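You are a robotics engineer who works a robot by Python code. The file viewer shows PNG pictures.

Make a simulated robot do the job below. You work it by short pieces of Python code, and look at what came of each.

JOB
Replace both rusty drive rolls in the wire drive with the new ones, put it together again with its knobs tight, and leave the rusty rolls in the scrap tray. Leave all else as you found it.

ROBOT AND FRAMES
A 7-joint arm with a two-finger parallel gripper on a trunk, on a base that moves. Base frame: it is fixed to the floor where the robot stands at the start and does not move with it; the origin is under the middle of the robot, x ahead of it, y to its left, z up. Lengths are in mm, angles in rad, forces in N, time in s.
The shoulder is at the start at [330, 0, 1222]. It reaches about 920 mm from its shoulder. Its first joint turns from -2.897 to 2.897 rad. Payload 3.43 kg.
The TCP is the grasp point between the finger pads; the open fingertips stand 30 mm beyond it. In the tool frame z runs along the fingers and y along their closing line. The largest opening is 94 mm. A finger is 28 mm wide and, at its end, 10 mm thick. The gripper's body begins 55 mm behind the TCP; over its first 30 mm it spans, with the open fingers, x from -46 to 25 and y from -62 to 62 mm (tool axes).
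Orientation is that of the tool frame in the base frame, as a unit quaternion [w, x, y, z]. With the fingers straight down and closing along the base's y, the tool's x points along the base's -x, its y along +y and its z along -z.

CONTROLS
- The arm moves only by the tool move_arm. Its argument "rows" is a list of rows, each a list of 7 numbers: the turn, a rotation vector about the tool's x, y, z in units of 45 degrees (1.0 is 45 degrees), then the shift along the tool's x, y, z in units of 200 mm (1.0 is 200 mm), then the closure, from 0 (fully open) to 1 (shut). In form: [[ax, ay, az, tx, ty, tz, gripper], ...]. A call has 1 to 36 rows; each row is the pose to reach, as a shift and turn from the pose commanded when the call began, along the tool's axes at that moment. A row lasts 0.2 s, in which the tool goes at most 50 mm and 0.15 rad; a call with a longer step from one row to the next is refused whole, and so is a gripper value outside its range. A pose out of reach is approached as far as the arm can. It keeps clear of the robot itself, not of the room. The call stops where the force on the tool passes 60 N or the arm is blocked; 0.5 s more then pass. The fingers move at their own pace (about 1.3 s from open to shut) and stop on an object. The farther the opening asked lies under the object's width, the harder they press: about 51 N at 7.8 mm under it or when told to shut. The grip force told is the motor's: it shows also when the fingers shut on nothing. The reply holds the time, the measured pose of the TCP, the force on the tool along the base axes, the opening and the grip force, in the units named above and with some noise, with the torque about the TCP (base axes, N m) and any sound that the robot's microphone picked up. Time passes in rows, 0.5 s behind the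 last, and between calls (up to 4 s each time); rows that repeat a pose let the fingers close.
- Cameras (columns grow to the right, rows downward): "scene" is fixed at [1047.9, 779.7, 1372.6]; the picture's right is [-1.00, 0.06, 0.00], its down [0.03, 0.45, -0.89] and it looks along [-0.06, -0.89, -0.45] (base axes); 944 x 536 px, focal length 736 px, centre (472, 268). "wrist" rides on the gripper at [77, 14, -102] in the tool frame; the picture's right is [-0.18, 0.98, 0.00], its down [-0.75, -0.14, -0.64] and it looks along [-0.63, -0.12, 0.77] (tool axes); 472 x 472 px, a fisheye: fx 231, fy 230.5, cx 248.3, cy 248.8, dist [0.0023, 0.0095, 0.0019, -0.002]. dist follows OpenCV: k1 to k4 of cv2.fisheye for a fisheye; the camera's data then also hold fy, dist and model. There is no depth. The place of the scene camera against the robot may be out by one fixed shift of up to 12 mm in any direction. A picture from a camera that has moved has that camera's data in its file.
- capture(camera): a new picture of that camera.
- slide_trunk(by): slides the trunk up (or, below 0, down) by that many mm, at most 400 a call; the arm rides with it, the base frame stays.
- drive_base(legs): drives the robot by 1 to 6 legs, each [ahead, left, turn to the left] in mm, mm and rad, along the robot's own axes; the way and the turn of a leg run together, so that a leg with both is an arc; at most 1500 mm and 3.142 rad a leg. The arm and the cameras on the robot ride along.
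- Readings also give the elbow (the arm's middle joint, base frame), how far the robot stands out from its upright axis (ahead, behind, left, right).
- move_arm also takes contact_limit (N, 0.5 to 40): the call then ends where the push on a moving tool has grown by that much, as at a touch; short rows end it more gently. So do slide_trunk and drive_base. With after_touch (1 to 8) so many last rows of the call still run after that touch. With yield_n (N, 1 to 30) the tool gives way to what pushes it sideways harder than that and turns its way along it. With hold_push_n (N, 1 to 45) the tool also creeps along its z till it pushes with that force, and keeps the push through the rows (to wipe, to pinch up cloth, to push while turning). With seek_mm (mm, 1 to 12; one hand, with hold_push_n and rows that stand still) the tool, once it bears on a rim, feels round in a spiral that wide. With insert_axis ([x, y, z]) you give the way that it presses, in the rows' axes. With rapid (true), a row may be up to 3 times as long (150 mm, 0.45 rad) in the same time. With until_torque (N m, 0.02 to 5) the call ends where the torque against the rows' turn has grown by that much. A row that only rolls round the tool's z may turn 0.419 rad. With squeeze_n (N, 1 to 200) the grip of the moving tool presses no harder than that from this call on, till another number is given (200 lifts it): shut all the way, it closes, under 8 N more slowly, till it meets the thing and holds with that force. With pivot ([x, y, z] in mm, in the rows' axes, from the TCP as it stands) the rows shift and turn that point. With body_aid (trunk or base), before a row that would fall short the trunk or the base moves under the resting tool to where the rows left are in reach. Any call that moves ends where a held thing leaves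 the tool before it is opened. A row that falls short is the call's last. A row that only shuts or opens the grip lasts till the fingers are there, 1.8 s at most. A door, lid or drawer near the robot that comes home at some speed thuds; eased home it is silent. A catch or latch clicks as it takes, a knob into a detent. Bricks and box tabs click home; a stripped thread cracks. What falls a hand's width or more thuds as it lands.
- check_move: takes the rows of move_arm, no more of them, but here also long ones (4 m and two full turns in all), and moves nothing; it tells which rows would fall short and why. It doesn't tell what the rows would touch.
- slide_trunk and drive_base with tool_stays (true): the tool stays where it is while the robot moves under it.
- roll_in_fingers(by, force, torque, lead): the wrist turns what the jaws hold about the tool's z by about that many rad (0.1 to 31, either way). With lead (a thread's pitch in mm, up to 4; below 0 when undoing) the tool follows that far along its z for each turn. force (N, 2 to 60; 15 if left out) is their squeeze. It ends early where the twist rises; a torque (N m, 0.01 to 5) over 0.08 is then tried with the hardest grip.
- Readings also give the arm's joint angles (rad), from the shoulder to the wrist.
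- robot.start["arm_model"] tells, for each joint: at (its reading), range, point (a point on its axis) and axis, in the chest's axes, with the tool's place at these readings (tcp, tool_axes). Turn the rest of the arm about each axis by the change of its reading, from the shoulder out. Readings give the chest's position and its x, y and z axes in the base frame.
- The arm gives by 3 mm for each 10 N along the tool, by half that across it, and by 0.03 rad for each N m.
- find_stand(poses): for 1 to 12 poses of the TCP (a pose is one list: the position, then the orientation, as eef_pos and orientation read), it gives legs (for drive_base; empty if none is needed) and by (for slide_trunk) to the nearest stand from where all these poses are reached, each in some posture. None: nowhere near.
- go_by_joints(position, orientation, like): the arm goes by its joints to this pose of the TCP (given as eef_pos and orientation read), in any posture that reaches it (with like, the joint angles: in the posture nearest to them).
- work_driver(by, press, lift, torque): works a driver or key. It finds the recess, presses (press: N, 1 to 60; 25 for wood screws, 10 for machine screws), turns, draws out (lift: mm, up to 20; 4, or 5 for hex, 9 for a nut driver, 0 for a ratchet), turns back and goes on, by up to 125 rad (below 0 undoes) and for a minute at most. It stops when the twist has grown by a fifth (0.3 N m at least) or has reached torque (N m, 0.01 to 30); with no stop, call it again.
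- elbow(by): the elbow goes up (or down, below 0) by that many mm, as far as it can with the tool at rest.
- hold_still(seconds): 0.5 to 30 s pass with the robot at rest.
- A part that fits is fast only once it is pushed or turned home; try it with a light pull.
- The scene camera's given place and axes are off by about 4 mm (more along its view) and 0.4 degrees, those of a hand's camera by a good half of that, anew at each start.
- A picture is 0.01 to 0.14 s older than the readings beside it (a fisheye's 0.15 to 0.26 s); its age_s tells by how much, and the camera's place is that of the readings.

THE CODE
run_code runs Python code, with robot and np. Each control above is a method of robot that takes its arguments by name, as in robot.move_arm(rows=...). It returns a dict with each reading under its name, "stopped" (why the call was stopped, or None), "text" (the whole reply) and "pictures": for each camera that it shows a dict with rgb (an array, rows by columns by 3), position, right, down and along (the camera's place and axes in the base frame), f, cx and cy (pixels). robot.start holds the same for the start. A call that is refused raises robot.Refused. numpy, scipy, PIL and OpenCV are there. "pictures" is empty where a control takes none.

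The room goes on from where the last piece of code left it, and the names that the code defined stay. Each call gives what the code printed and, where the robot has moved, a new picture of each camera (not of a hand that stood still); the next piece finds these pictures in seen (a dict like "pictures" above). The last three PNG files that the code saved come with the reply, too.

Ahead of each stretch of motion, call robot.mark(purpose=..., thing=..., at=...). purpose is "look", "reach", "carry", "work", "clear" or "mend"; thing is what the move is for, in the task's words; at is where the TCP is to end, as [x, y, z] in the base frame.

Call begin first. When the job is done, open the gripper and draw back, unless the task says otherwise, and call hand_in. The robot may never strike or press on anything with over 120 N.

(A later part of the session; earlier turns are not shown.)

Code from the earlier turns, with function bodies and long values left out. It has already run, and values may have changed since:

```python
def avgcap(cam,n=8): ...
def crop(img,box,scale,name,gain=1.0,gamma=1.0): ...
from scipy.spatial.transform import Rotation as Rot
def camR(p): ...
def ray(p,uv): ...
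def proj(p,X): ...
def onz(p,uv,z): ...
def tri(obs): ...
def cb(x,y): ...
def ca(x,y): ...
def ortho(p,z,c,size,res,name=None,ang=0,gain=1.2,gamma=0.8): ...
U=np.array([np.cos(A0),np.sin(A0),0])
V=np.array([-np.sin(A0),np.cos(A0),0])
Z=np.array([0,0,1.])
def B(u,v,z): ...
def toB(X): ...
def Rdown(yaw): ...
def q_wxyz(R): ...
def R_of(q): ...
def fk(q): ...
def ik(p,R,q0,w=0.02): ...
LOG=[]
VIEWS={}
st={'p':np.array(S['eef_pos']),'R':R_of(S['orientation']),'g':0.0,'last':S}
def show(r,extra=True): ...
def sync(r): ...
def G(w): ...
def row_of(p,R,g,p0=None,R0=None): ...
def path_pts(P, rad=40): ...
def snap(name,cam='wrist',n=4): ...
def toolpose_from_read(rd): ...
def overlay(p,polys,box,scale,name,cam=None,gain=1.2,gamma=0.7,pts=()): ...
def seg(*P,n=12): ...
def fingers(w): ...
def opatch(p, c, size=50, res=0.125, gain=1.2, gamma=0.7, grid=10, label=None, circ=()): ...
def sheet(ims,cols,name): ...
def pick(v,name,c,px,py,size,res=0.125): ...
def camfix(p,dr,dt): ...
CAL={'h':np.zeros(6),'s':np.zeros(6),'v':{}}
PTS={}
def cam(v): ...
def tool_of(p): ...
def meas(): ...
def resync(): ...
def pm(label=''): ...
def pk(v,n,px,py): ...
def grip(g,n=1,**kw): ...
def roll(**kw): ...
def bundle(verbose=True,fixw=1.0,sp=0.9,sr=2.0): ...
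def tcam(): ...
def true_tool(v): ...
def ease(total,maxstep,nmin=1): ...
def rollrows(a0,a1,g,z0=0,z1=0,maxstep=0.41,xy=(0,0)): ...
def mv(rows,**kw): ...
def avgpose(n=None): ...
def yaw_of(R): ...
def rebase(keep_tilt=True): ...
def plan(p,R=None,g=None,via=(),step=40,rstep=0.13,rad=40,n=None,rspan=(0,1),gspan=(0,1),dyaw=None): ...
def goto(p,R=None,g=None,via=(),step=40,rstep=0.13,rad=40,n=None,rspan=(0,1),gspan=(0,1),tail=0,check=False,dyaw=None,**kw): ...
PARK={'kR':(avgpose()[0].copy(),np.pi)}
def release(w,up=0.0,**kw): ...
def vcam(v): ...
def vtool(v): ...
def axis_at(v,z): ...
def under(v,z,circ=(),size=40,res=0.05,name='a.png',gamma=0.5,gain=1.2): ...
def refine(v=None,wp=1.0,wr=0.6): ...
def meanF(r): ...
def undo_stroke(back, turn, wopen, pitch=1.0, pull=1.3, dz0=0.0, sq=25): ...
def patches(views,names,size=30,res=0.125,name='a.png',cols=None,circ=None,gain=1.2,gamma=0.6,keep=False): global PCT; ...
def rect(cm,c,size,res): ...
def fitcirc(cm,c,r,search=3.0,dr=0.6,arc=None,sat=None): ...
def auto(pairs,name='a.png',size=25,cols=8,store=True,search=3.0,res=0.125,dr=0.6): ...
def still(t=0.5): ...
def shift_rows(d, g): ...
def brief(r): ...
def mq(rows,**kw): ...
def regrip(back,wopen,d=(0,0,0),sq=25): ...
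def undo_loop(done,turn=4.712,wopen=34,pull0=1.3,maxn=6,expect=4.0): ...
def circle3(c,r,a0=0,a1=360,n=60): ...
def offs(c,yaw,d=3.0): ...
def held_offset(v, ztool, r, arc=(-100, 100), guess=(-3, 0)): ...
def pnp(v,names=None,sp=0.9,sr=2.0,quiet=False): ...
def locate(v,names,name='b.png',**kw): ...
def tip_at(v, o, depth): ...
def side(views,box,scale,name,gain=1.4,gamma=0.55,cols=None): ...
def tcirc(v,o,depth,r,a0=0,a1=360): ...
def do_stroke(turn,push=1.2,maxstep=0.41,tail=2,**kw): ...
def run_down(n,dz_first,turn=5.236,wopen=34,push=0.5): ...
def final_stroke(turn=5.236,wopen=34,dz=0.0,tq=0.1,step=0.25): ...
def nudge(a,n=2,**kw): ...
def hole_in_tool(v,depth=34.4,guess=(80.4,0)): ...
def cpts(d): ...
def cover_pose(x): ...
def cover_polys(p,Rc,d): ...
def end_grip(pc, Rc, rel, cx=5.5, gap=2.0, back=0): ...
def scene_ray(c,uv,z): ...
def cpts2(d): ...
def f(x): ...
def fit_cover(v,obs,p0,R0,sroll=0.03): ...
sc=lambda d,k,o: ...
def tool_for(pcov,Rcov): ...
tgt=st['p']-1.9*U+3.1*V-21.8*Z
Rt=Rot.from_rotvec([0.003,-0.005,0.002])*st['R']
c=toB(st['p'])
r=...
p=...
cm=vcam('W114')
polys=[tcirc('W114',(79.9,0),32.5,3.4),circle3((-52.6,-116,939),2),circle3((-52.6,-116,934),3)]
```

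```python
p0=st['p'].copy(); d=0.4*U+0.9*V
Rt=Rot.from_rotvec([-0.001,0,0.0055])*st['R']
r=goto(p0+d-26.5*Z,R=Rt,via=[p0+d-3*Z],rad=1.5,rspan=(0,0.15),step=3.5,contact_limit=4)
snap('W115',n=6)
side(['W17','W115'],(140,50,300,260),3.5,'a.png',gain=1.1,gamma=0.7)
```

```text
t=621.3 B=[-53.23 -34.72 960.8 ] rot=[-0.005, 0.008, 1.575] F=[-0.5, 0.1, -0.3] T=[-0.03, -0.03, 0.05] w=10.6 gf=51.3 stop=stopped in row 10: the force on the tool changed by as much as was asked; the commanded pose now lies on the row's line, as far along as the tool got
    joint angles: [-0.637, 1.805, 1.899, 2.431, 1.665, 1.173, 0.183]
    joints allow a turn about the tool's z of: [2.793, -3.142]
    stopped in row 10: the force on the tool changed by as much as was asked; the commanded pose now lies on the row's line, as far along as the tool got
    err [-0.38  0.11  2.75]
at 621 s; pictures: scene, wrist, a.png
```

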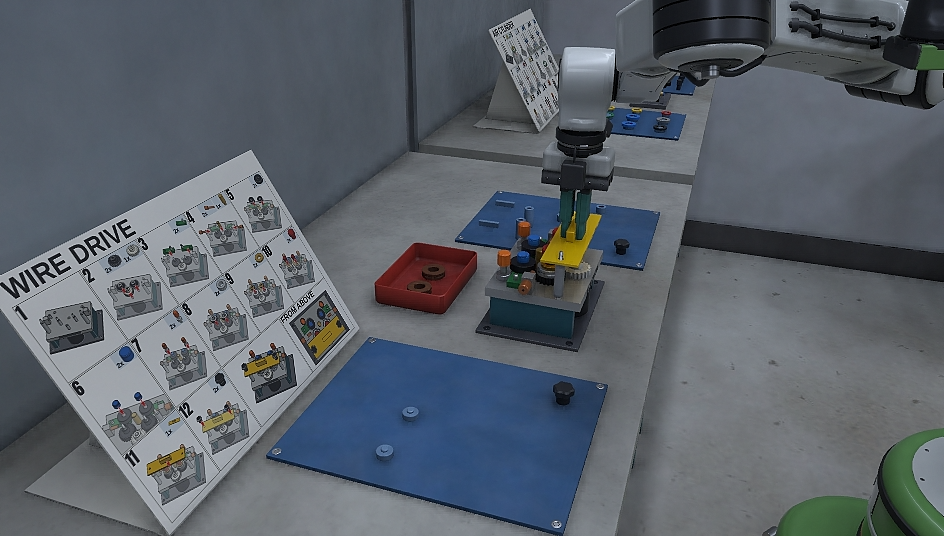

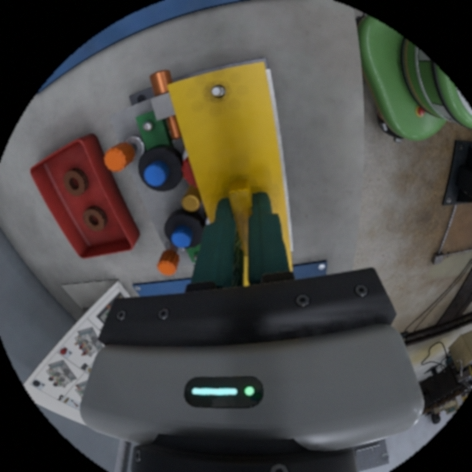

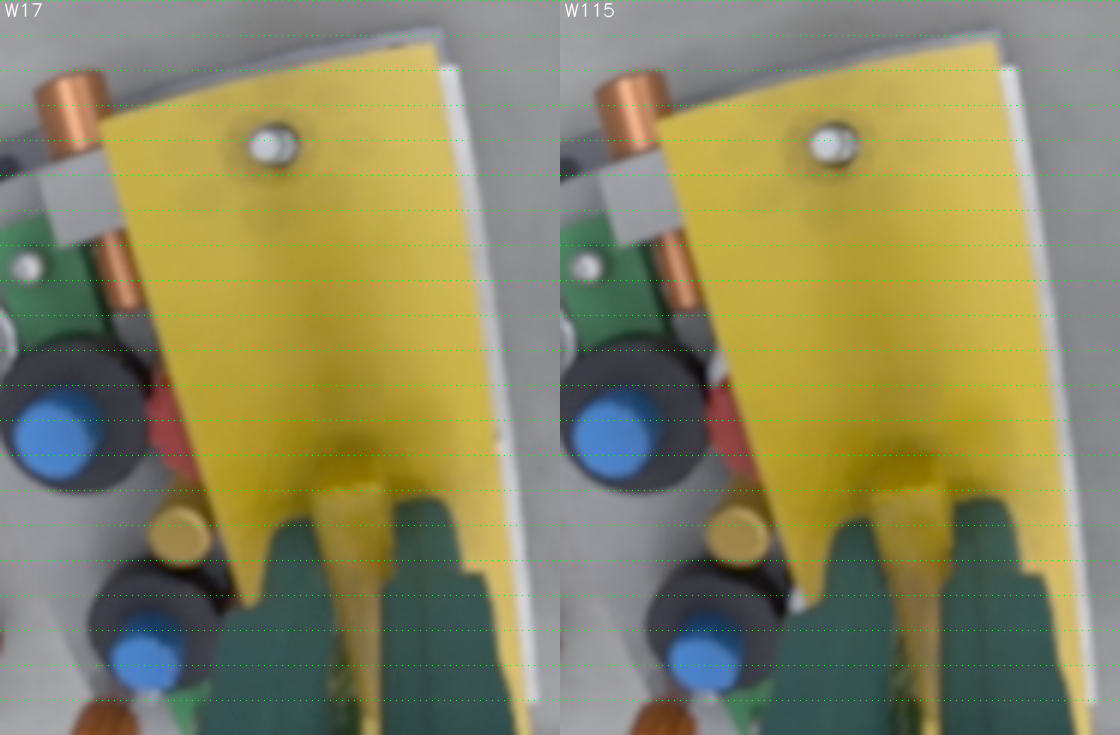

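```python
robot.mark(purpose='work',thing='cover (press home)',at=(st['p']-1*Z).tolist())
r=mq([shift_rows((0,0,-1.8),1.0)]*2); brief(r)
snap('W116',n=3)
c=toB(st['p'])
robot.mark(purpose='clear',thing='cover',at=B(c[0],c[1],1000).tolist())
release(36,up=2.0)
snap('W117',n=3); snap('P117','scene',n=4)
kR=toB(PARK['kR'][0]); print(kR)
robot.mark(purpose='reach',thing='right black knob',at=B(kR[0],kR[1],842).tolist())
r=goto(B(kR[0],kR[1],864),via=[B(c[0],c[1],1003),B(-88,-205,1003),B(kR[0],kR[1],925)],dyaw=np.pi-yaw_of(st['R']),rspan=(0.1,0.92),rstep=0.14,rad=30,tail=3)
snap('W118')
im=under('W118',827,circ=(12.5,14.5),size=50,res=0.07,gain=2.0)
overlay(VIEWS['P117'],[],(480,180,640,320),6,'b.png')
```

```text
t=621.7 B=[-52.33 -34.02 959.6 ] F(uvz)=[-0.88  0.28  3.3 ] T=[0.3, -0.12, 0.04] w=10.6 q6=1.178 q7=0.176 elbow z=1295.7 stop=None
t=622.6 B=[-51.96 -35.92 961.3 ] rot=[-0.006, 0.003, 1.575] F=[-0.2, 0.0, 0.4] T=[0.02, 0.01, -0.02] w=35.7 gf=0.0 stop=None
    joint angles: [-0.637, 1.806, 1.899, 2.433, 1.669, 1.173, 0.182]
    joints allow a turn about the tool's z of: [2.793, -3.142]
[ -99.88 -264.07  842.51]
t=626.5 B=[ -99.23 -264.55  866.  ] rot=[-0.001, 0.01, 3.141] F=[-0.3, -0.1, -0.8] T=[-0.01, 0.05, 0.0] w=35.7 gf=0.1 stop=None
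    mean force: [0.36, 0.0, 0.03]
    joint angles: [0.028, 1.569, 2.07, 2.288, 1.923, 1.199, -1.99]
    joints allow a turn about the tool's z of: [5.236, -1.396]
    err [ 0.15 -1.83  1.91]
W118 axis at [ -99.64 -266.14  827.  ] TCP [ -99.74 -265.91  865.91]
at 627 s; pictures: scene, wrist, a.png, b.png
```

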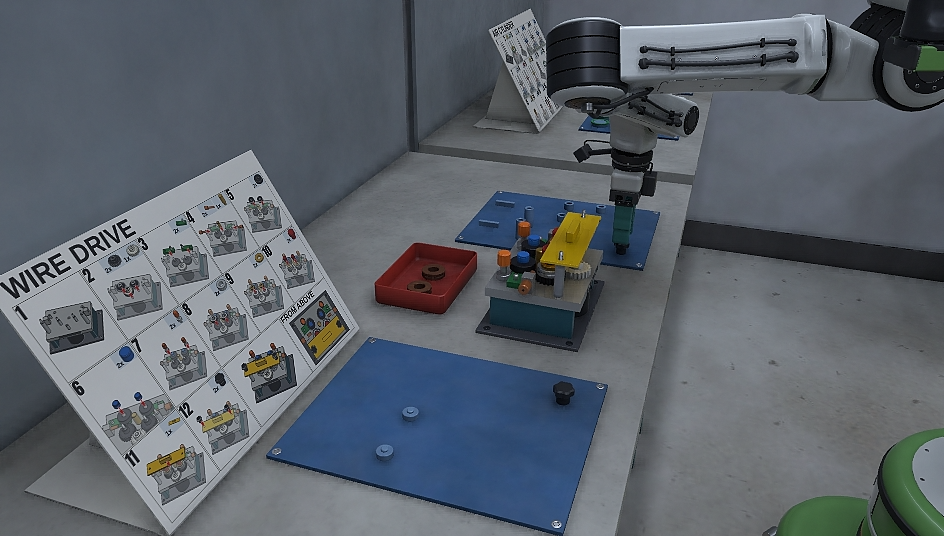

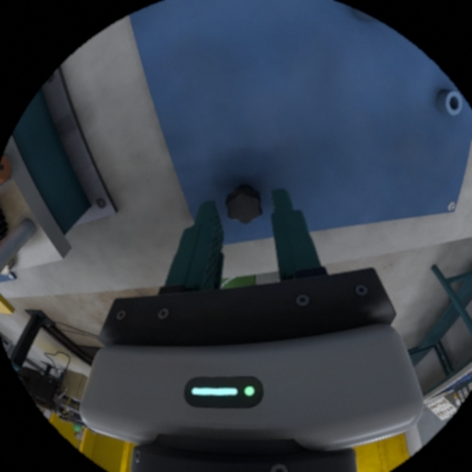

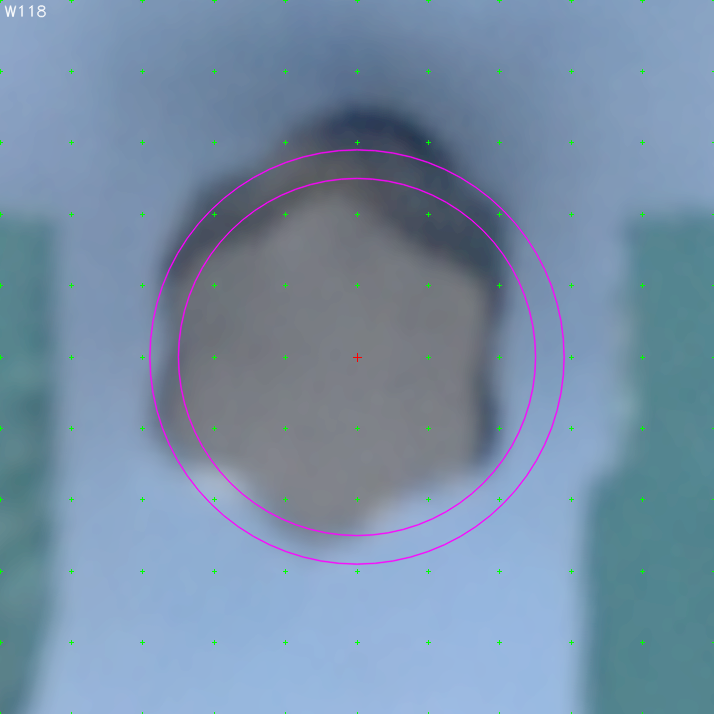

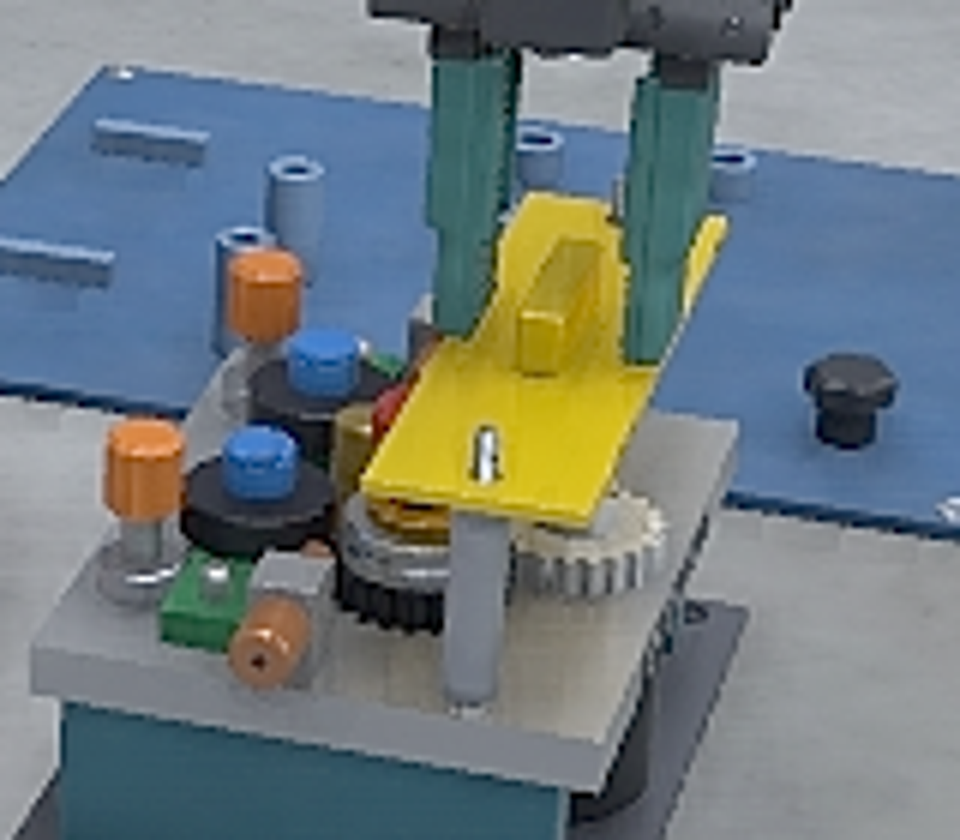

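```python
tgt=st['p']-0.4*U+1.5*V-23.3*Z
Rt=Rot.from_rotvec([0,0,-0.02])*st['R']
r=goto(tgt,R=Rt,step=10,tail=2)
snap('W119')
im=under('W119',827,circ=(12.5,14.5),size=50,res=0.07,gain=2.0)
```

```text
t=627.6 B=[ -97.27 -262.76  841.7 ] rot=[0.001, 0.003, 3.12] F=[-0.1, -0.1, 0.2] T=[-0.02, -0.01, -0.02] w=35.7 gf=0.1 stop=None
    mean force: [0.1, 0.31, 0.1]
    joint angles: [0.033, 1.529, 2.117, 2.248, 1.967, 1.182, -1.958]
    joints allow a turn about the tool's z of: [5.236, -1.396]
    err [ 2.56 -0.43  0.79]
W119 axis at [ -97.76 -263.    827.  ] TCP [ -97.72 -263.    841.49]
at 628 s; pictures: scene, wrist, a.png
```

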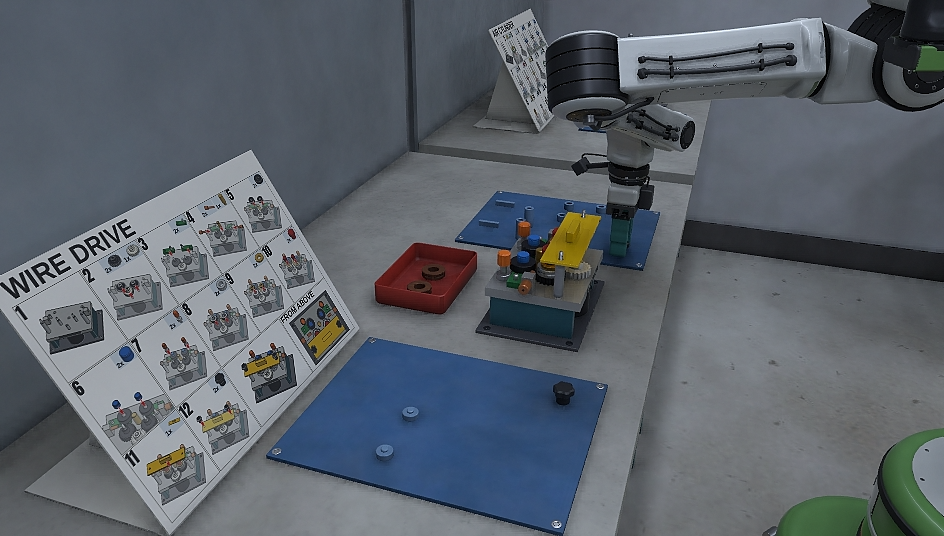

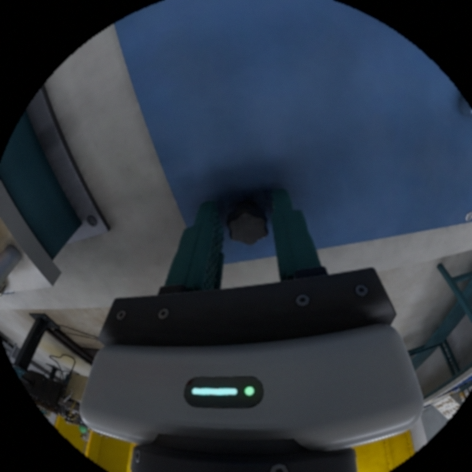

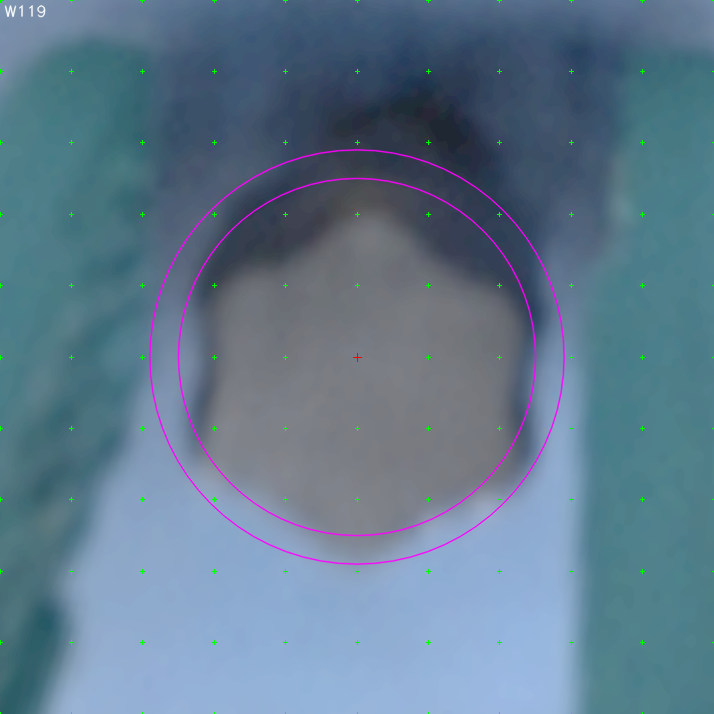

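```python
r=mv([shift_rows((-1.6,-0.4,0),G(36)),shift_rows((-1.6,-0.4,0),1.0)],squeeze_n=35)
assert 23<r['gripper_width']<27
snap('W120')
im=under('W120',827,circ=(12.5,14.5),size=50,res=0.08,gain=2.0,name=None)
refine('W120',wp=0.6,wr=0.5)
c=toB(st['p'])
robot.mark(purpose='carry',thing='right black knob',at=B(-52.6,-116,967).tolist())
r=goto(B(-52.6,-116.0,984.5),via=[B(c[0],c[1],930),B(-78,-190,1005),B(-52.6,-116,1005)],dyaw=4.19-yaw_of(st['R'])%(2*np.pi),rspan=(0.05,0.92),rad=25,step=26,tail=3)
snap('W121',n=6)
im2=under('W121',vtool('W121')[0][2]-14.5,circ=(12.5,14.5),size=50,res=0.08,gain=1.6,name=None)
sheet([im,im2],2,'a.png')
side(['W120','W121'],(190,160,300,260),5,'b.png',gain=1.6)
```

```text
t=629.7 B=[ -99.62 -264.93  841.7 ] rot=[-0.006, 0.001, 3.118] F=[-0.4, -0.4, -0.8] T=[0.03, -0.01, -0.02] w=25.0 gf=30.1 stop=None
    joint angles: [0.037, 1.529, 2.117, 2.255, 1.974, 1.187, -1.969]
    joints allow a turn about the tool's z of: [5.236, -1.396]
W120 axis at [-100.4  -264.52  827.  ] TCP [-100.45 -264.52  842.06]
t=633.2 B=[ -51.78 -115.19  983.8 ] rot=[0.002, -0.003, -2.092] F=[0.5, -0.4, -0.4] T=[0.02, -0.02, -0.01] w=25.0 gf=30.4 stop=None
    mean force: [-0.32, -0.11, 0.09]
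    joint angles: [-0.447, 1.754, 1.782, 2.421, 1.609, 1.293, -2.615]
    joints allow a turn about the tool's z of: [5.585, -0.349]
    err [ 0.58 -0.33 -0.39]
W121 axis at [ -52.   -116.33  969.61] TCP [ -52.02 -116.33  984.11]
at 633 s; pictures: scene, wrist, a.png, b.png
```

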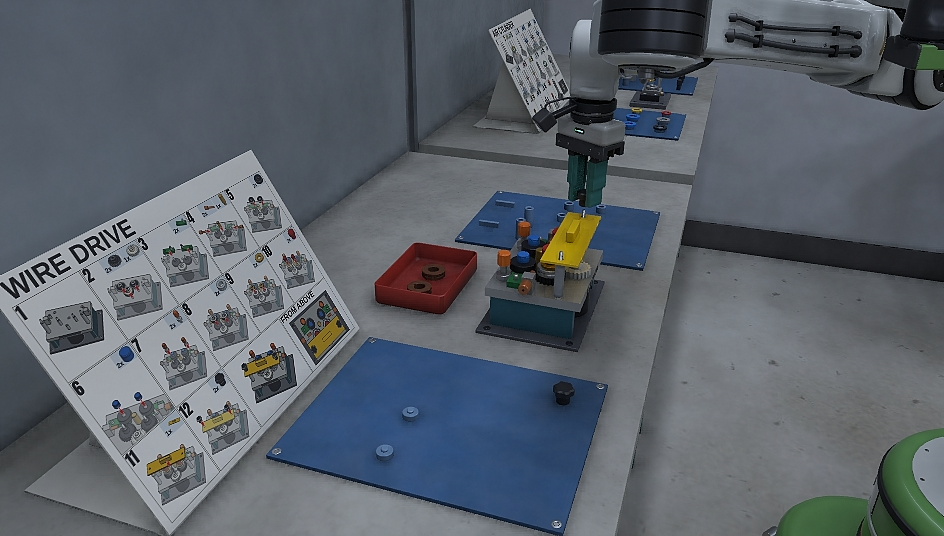

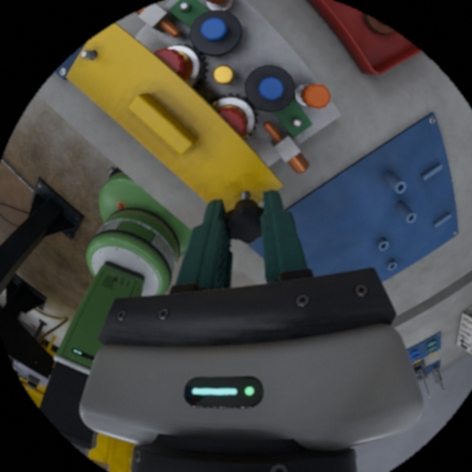

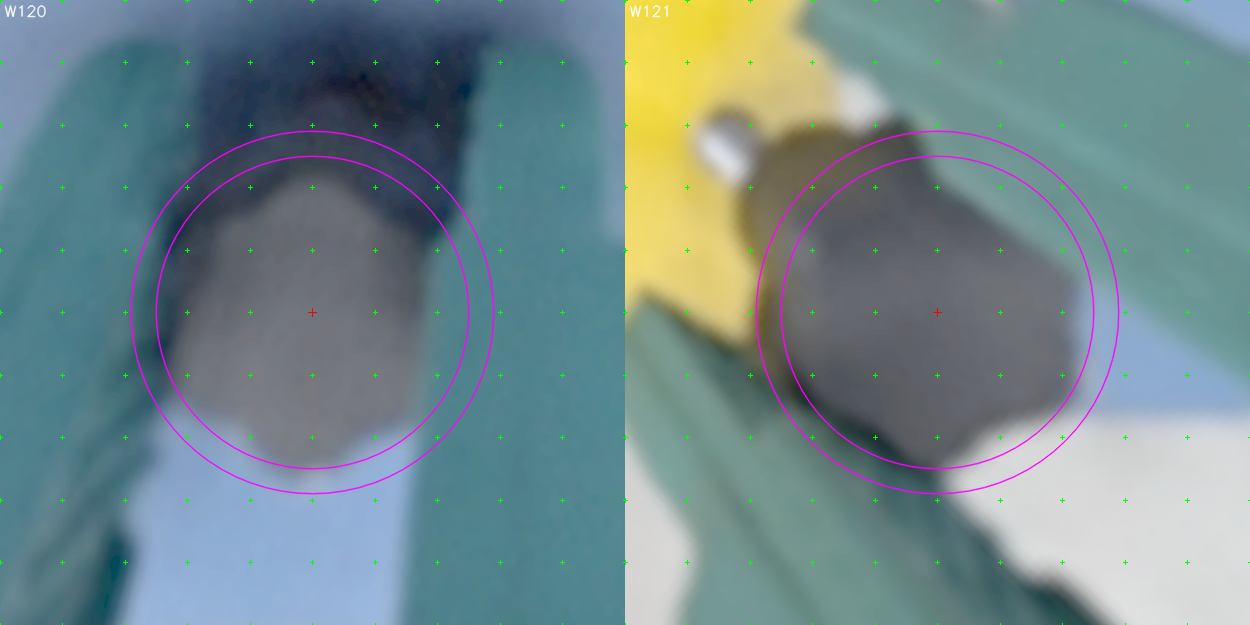

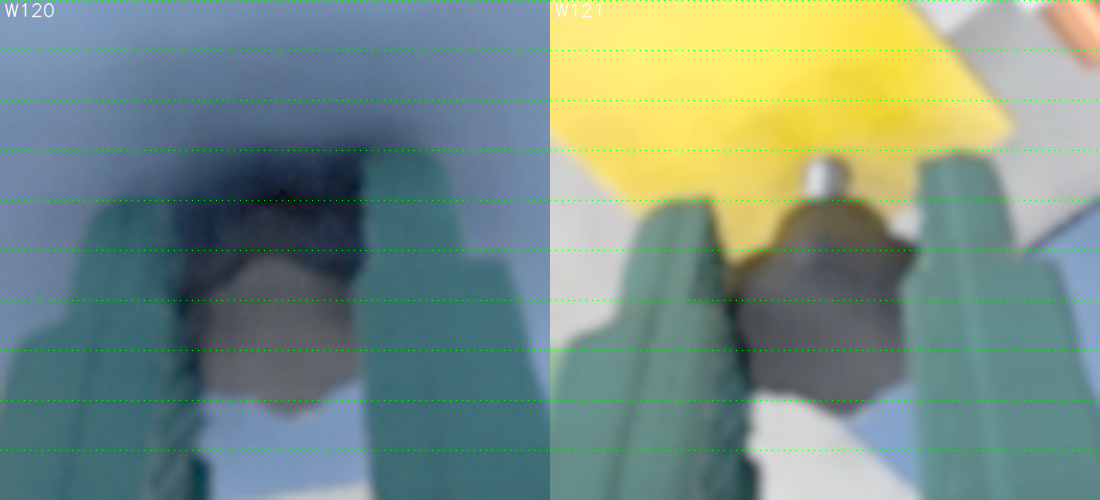

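```python
tp,R=locate('W121','blL blR orR br t1 t2 s2',name='b.png')
cm=vcam('W121'); o=(-0.7,-0.3)
print('hole',fitcirc(cm,(-52.6,-116,926.7),3.3,arc=(-30,150),search=2,dr=0.2))
print('tip',tip_at('W121',o,36.5))
polys=[tcirc('W121',o,14.8,12.8),tcirc('W121',o,36.5,8),circle3((-52.6,-116,926.7),3.3),circle3((-52.6,-116,939),2)]
overlay(VIEWS['W121'],polys,(210,175,280,250),11,'a.png',cam=cm,gain=1.6)
```

```text
W121 TCP [ -51.36 -116.67  984.34] [0.0016, -0.0022, -2.0917] res {'blL': 0.0, 'blR': 0.2, 'orR': 0.1, 'br': 0.2, 't1': 0.1, 't2': 0.1, 's2': 0.0}
hole (array([ -51.66, -115.94,  926.7 ]), np.float64(3.378801053227206), np.float64(2.8199107095188163))
tip [ -51.89 -117.13  947.84]
at 633 s; pictures: b.png, a.png
```

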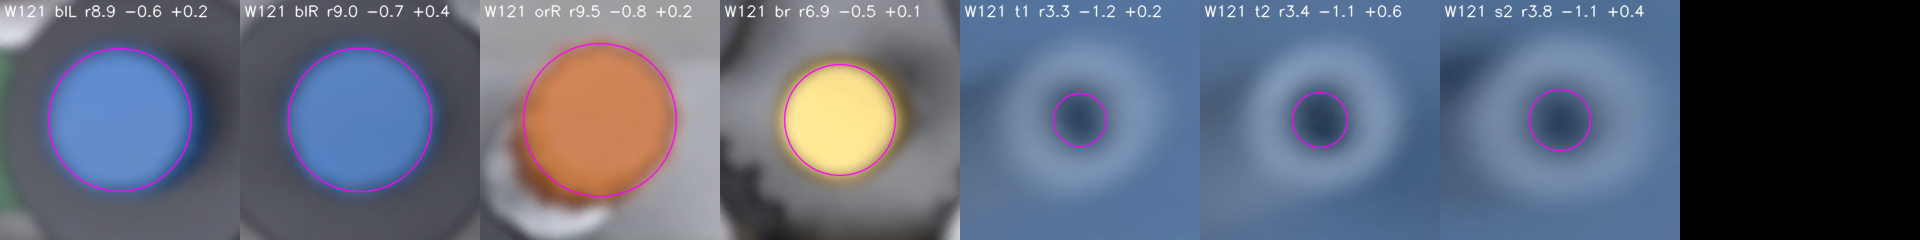

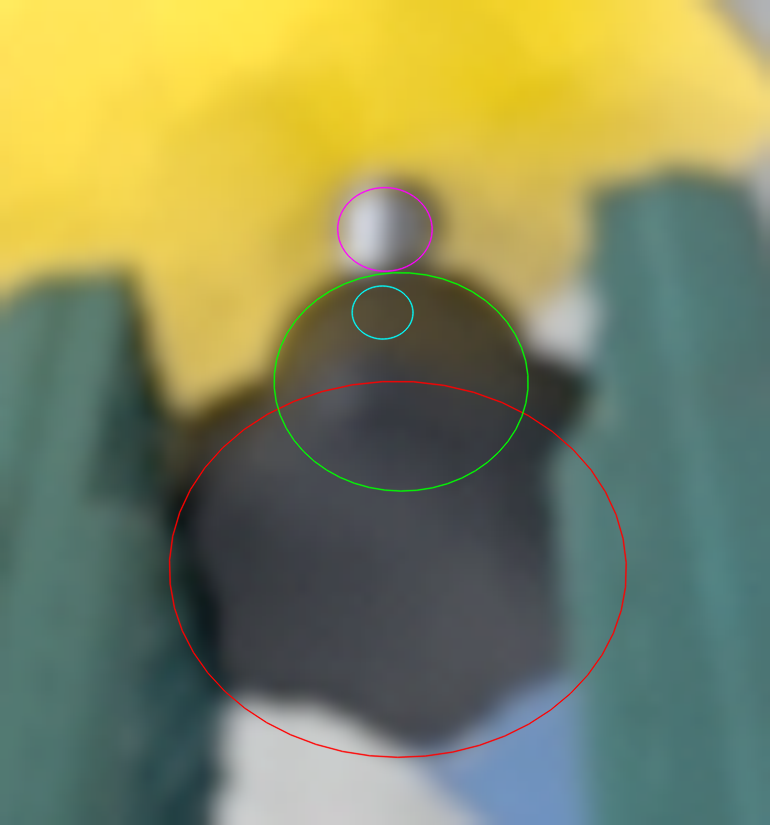

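```python
p0=st['p'].copy(); d=-0.3*U+0.8*V
r=goto(p0+d-20.5*Z,via=[p0+d-4*Z],rad=2,step=3,contact_limit=3.5)
snap('W122')
side(['W121','W122'],(190,160,300,260),5,'a.png',gain=1.4)
tp,R=locate('W122','blL blR orR br t1 t2',name='b.png'); print('tip',tip_at('W122',(-0.7,-0.3),36.5))
```

```text
t=635.0 B=[ -51.04 -114.88  974.8 ] rot=[0.002, -0.003, -2.092] F=[0.4, 0.4, -0.7] T=[-0.04, 0.02, 0.02] w=25.0 gf=30.8 stop=stopped in row 6: the force on the tool changed by as much as was asked; the commanded pose now lies on the row's line, as far along as the tool got
    joint angles: [-0.445, 1.738, 1.808, 2.419, 1.639, 1.288, -2.62]
    joints allow a turn about the tool's z of: [5.585, -0.349]
    stopped in row 6: the force on the tool changed by as much as was asked; the commanded pose now lies on the row's line, as far along as the tool got
    err [ 1.16 -0.6  10.28]
W122 TCP [ -51.86 -115.61  975.15] [-0.0009, -0.0017, -2.0924] res {'blL': 0.1, 'blR': 0.1, 'orR': 0.1, 'br': 0.1, 't1': 0.1, 't2': 0.1}
tip [ -52.44 -116.13  938.65]
at 635 s; pictures: scene, wrist, a.png, b.png
```

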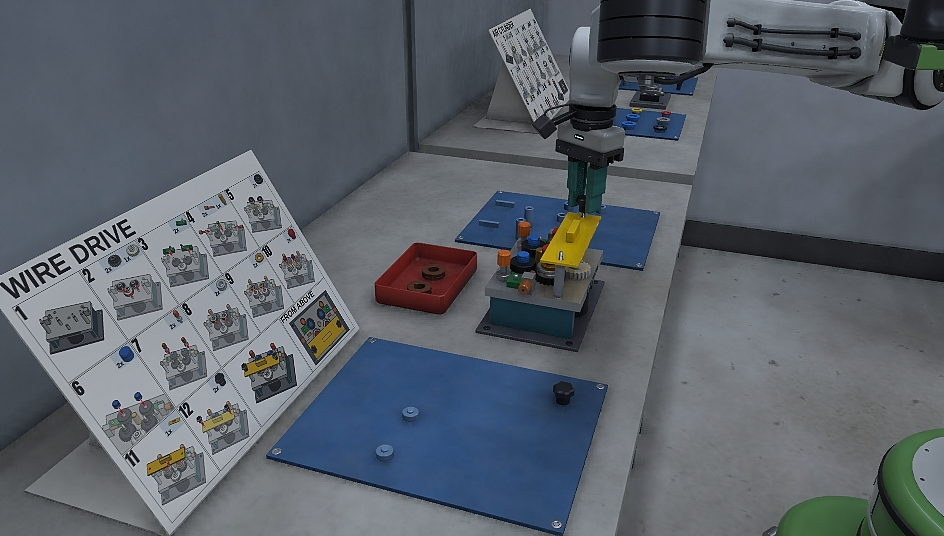

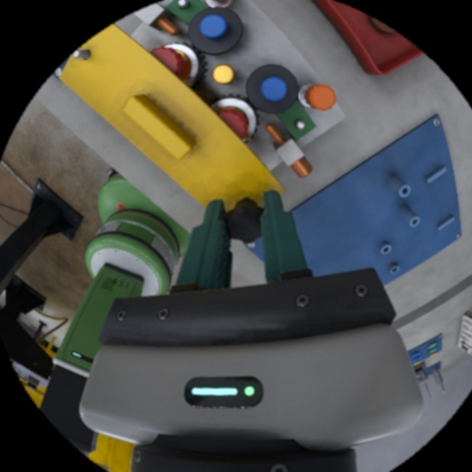

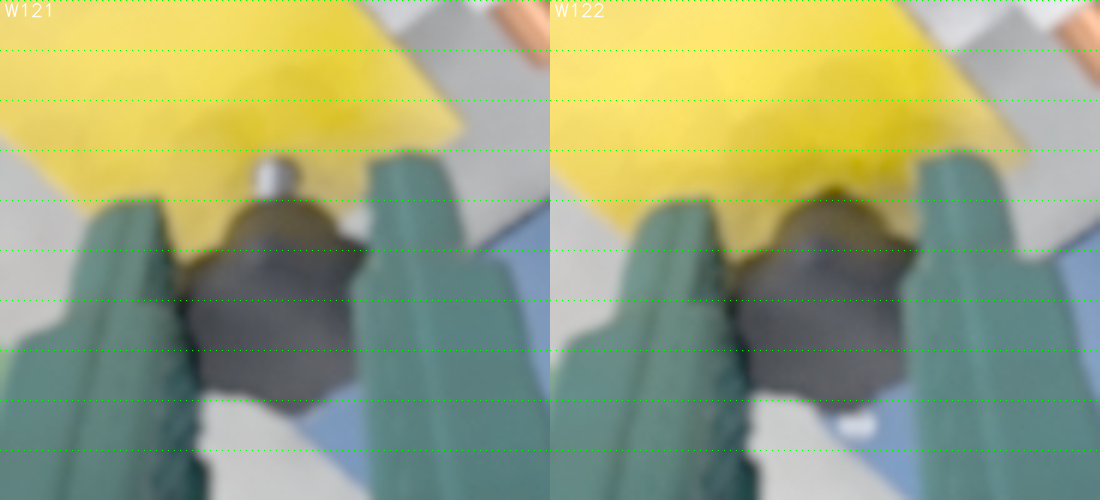

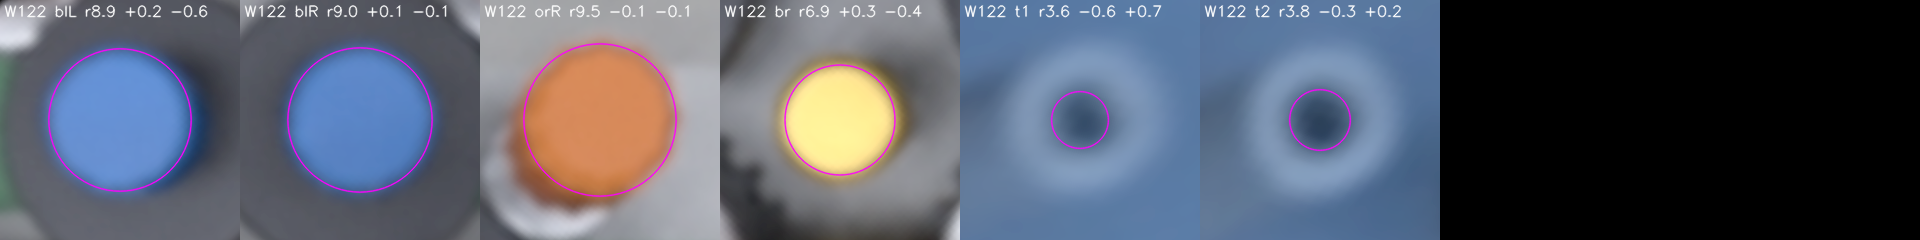

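```python
def push_stroke(turn=5.236,d=(0,0),N=5):
    s=shift_rows((d[0],d[1],0),1.0)
    rows=[[0,0,x[2]]+s[3:] for x in rollrows(0,turn,1.0)]; rows+=[rows[-1]]*2
    r=robot.move_arm(rows=rows,hold_push_n=N,until_torque=0.25); st['last']=r; LOG.append({k:v for k,v in r.items() if k!='pictures'})
    brief(r); p,R=avgpose(); st['p']=p; st['R']=Rot.from_rotvec([0,0,yaw_of(R)-yaw_of(st['R'])])*st['R']; return r
robot.mark(purpose='work',thing='right black knob (screw on)',at=B(-52.6,-116,963.5).tolist())
r=push_stroke(d=(-0.2,0))
snap('W123')
side(['W122','W123'],(190,160,300,260),5,'a.png',gain=1.4)
```

```text
t=639.0 B=[ -51.93 -114.82  966.8 ] F(uvz)=[2.67 1.76 5.81] T=[-0.02, 0.09, 0.0] w=25.0 q6=1.138 q7=2.611 elbow z=1313.5 stop=None
at 639 s; pictures: scene, wrist, a.png
```

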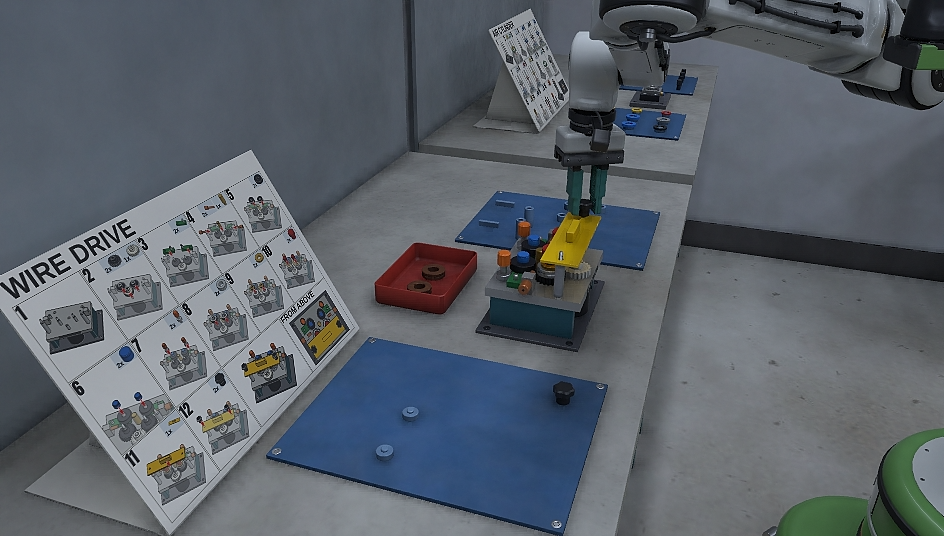

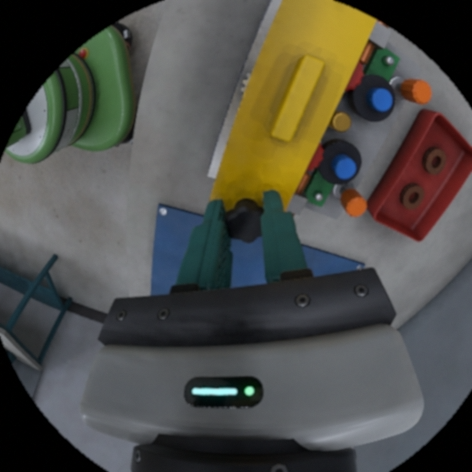

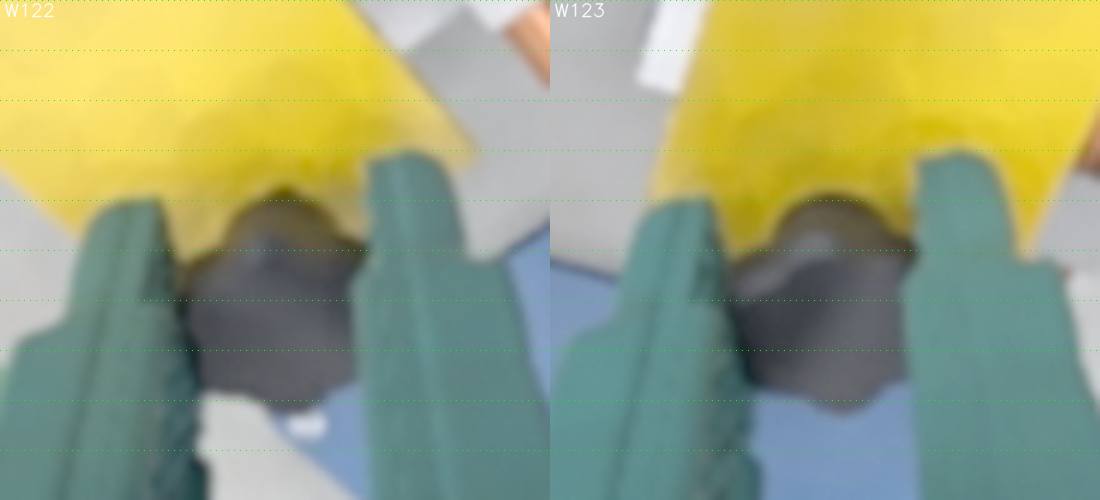

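```python
r=mq([shift_rows((0.25,0.15,3.3),1.0)]*2); brief(r)
if meanF(r)[2]<-2.5:
    r=run_down(3,-1.2,wopen=36)
    snap('W124')
    side(['W123','W124'],(190,160,300,260),5,'a.png',gain=1.4)
```

```text
t=639.5 B=[ -51.93 -114.82  966.8 ] F(uvz)=[ 2.32  1.19 -5.  ] T=[-0.01, -0.03, -0.04] w=25.0 q6=1.138 q7=2.613 elbow z=1314.1 stop=None
  t=648.0 B=[ -52.72 -113.96  968.8 ] F(uvz)=[0.79 1.2  1.62] T=[-0.01, 0.14, -0.07] w=25.2 q6=1.134 q7=2.608 elbow z=1313.7 stop=None
  t=656.9 B=[ -53.16 -114.46  966.2 ] F(uvz)=[-0.77  2.15  0.95] T=[-0.01, 0.02, 0.04] w=25.2 q6=1.124 q7=2.611 elbow z=1312.6 stop=None
  t=665.6 B=[ -51.23 -115.72  965.4 ] F(uvz)=[ 3.14 -1.09  0.54] T=[-0.11, 0.08, 0.04] w=24.9 q6=1.129 q7=2.604 elbow z=1314.4 stop=None
at 666 s; pictures: scene, wrist, a.png
```

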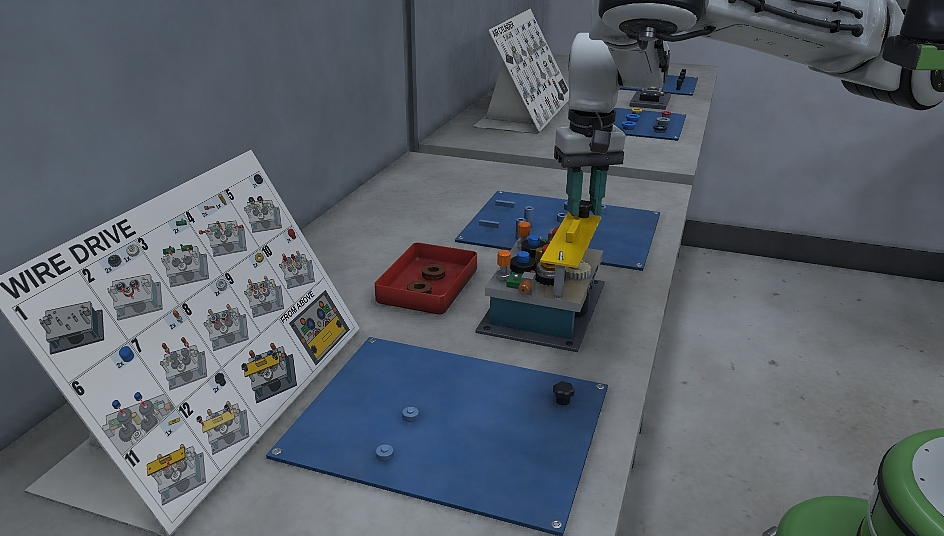

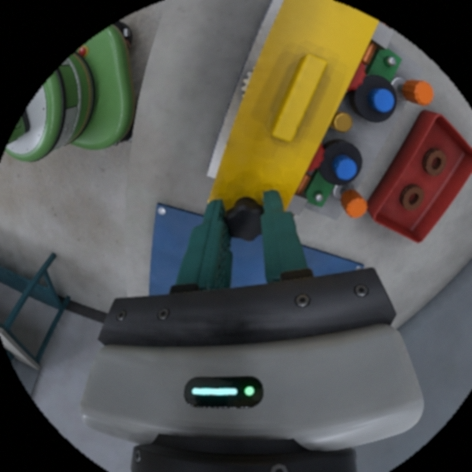

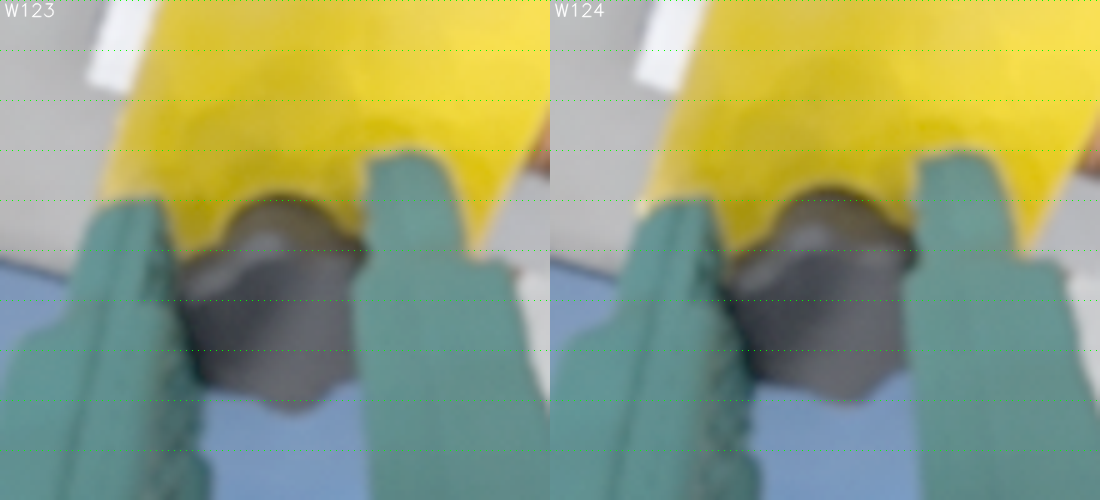

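```python
r=final_stroke(tq=0.2,step=0.25,wopen=36,dz=0.3)
snap('W125')
```

```text
t=675.8 B=[ -51.39 -114.81  964.7 ] F(uvz)=[ 0.3  -2.26  0.7 ] T=[0.04, -0.09, 0.01] w=24.7 q6=1.121 q7=2.604 elbow z=1315.6 stop=None
turned 5.219
at 676 s; pictures: scene, wrist
```

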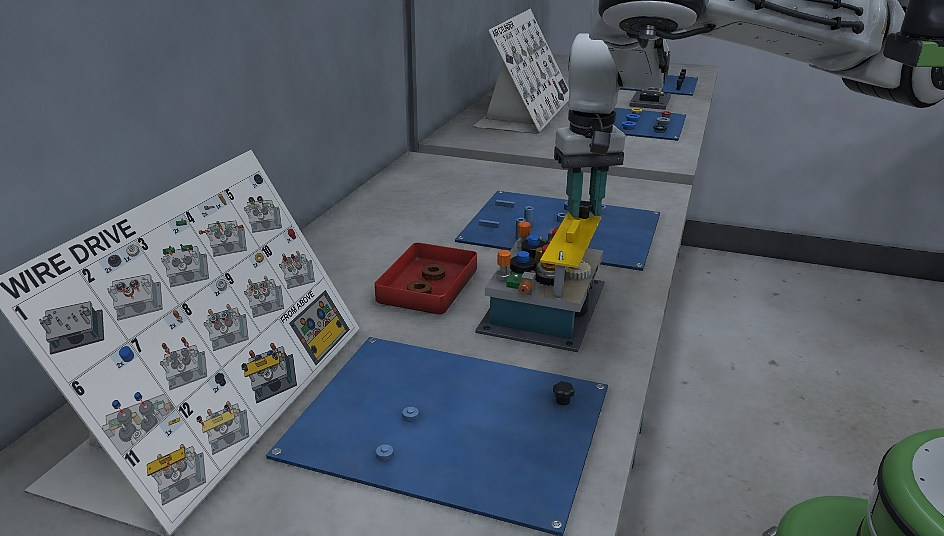

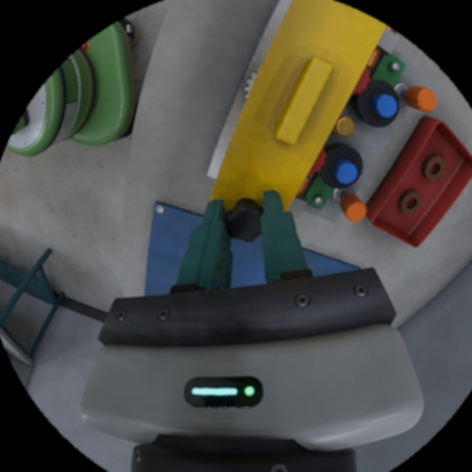

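```python
r=final_stroke(tq=0.2,step=0.2,wopen=36,dz=0.5)
snap('W126')
```

```text
t=682.2 B=[ -50.57 -115.22  965.6 ] F(uvz)=[-0.02 -0.22  1.8 ] T=[0.26, 0.01, -0.13] w=24.8 q6=1.276 q7=-2.04 elbow z=1271.0 stop=stopped in row 5: the torque grew by the amount asked; the commanded pose is now the measured one
turned 0.581
at 682 s; pictures: scene, wrist
```

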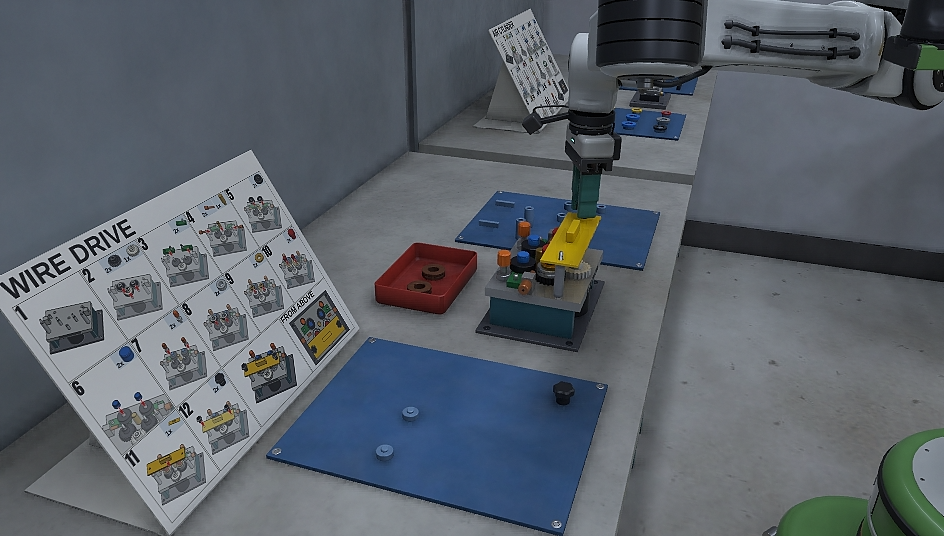

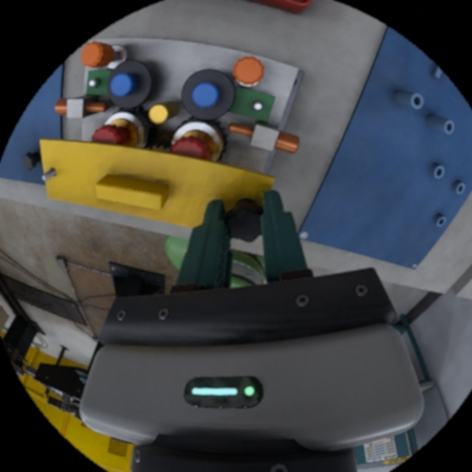

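```python
r=nudge(0.3,3)
```

```text
t=683.1 B=[ -50.19 -114.31  965.9 ] F(uvz)=[ 2.09 -2.16  0.7 ] T=[-0.1, 0.01, 0.34] w=24.8 q6=1.264 q7=-1.751 elbow z=1273.3 stop=None
   turned 0.288
at 683 s; pictures: scene, wrist
```

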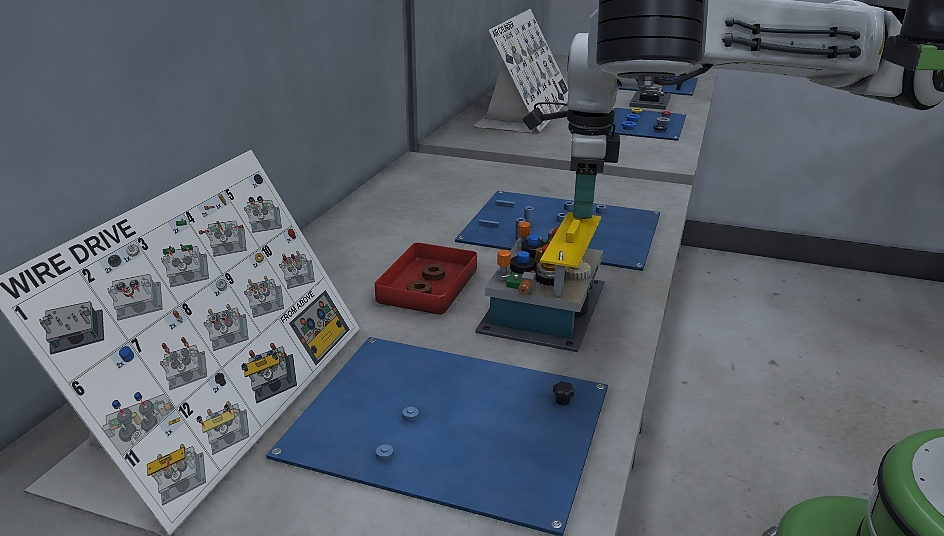

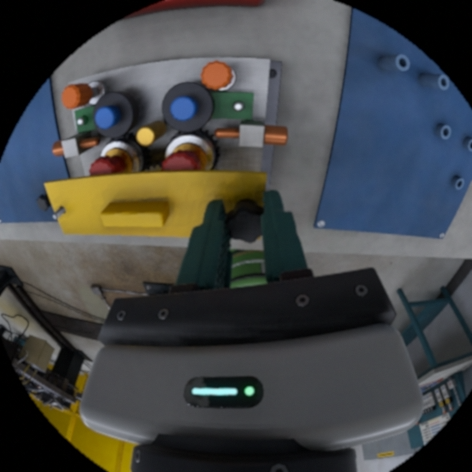

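```python
c=toB(st['p'])
robot.mark(purpose='clear',thing='right black knob',at=B(c[0],c[1],1005).tolist())
release(36)
kL=toB(PARK['kL'][0]); print(kL)
robot.mark(purpose='reach',thing='left black knob',at=B(kL[0],kL[1],842).tolist())
r=goto(B(kL[0],kL[1],865),R=Rdown(np.pi),via=[B(c[0],c[1],1008),B(-88,130,1008),B(kL[0],kL[1],930)],rspan=(0.1,0.92),rad=30,tail=3)
snap('W127')
im=under('W127',827,circ=(12.5,14.5),size=50,res=0.07,gain=2.0)
```

```text
t=683.8 B=[ -51.32 -113.15  964.7 ] rot=[0.0, 0.0, -2.964] F=[-1.0, 0.2, 0.7] T=[0.0, 0.04, -0.01] w=35.9 gf=0.1 stop=None
    mean force: [0.99, -1.64, 0.46]
    joint angles: [-0.44, 1.74, 1.841, 2.414, 1.663, 1.265, -1.751]
    joints allow a turn about the tool's z of: [4.712, -1.222]
[-97.94 201.34 841.46]
t=688.1 B=[-99.43 202.3  862.1 ] rot=[-0.002, 0.004, -3.138] F=[0.4, -0.4, 0.9] T=[0.01, 0.0, -0.02] w=35.9 gf=0.1 stop=None
    mean force: [0.07, 0.11, -0.27]
    joint angles: [-1.269, 1.306, 1.883, 2.213, 1.97, 1.491, -0.614]
    joints allow a turn about the tool's z of: [1.222, -2.618]
    err [-1.96  0.02 -2.92]
W127 axis at [-100.01  201.39  827.  ] TCP [-99.9  201.36 862.08]
at 688 s; pictures: scene, wrist, a.png
```

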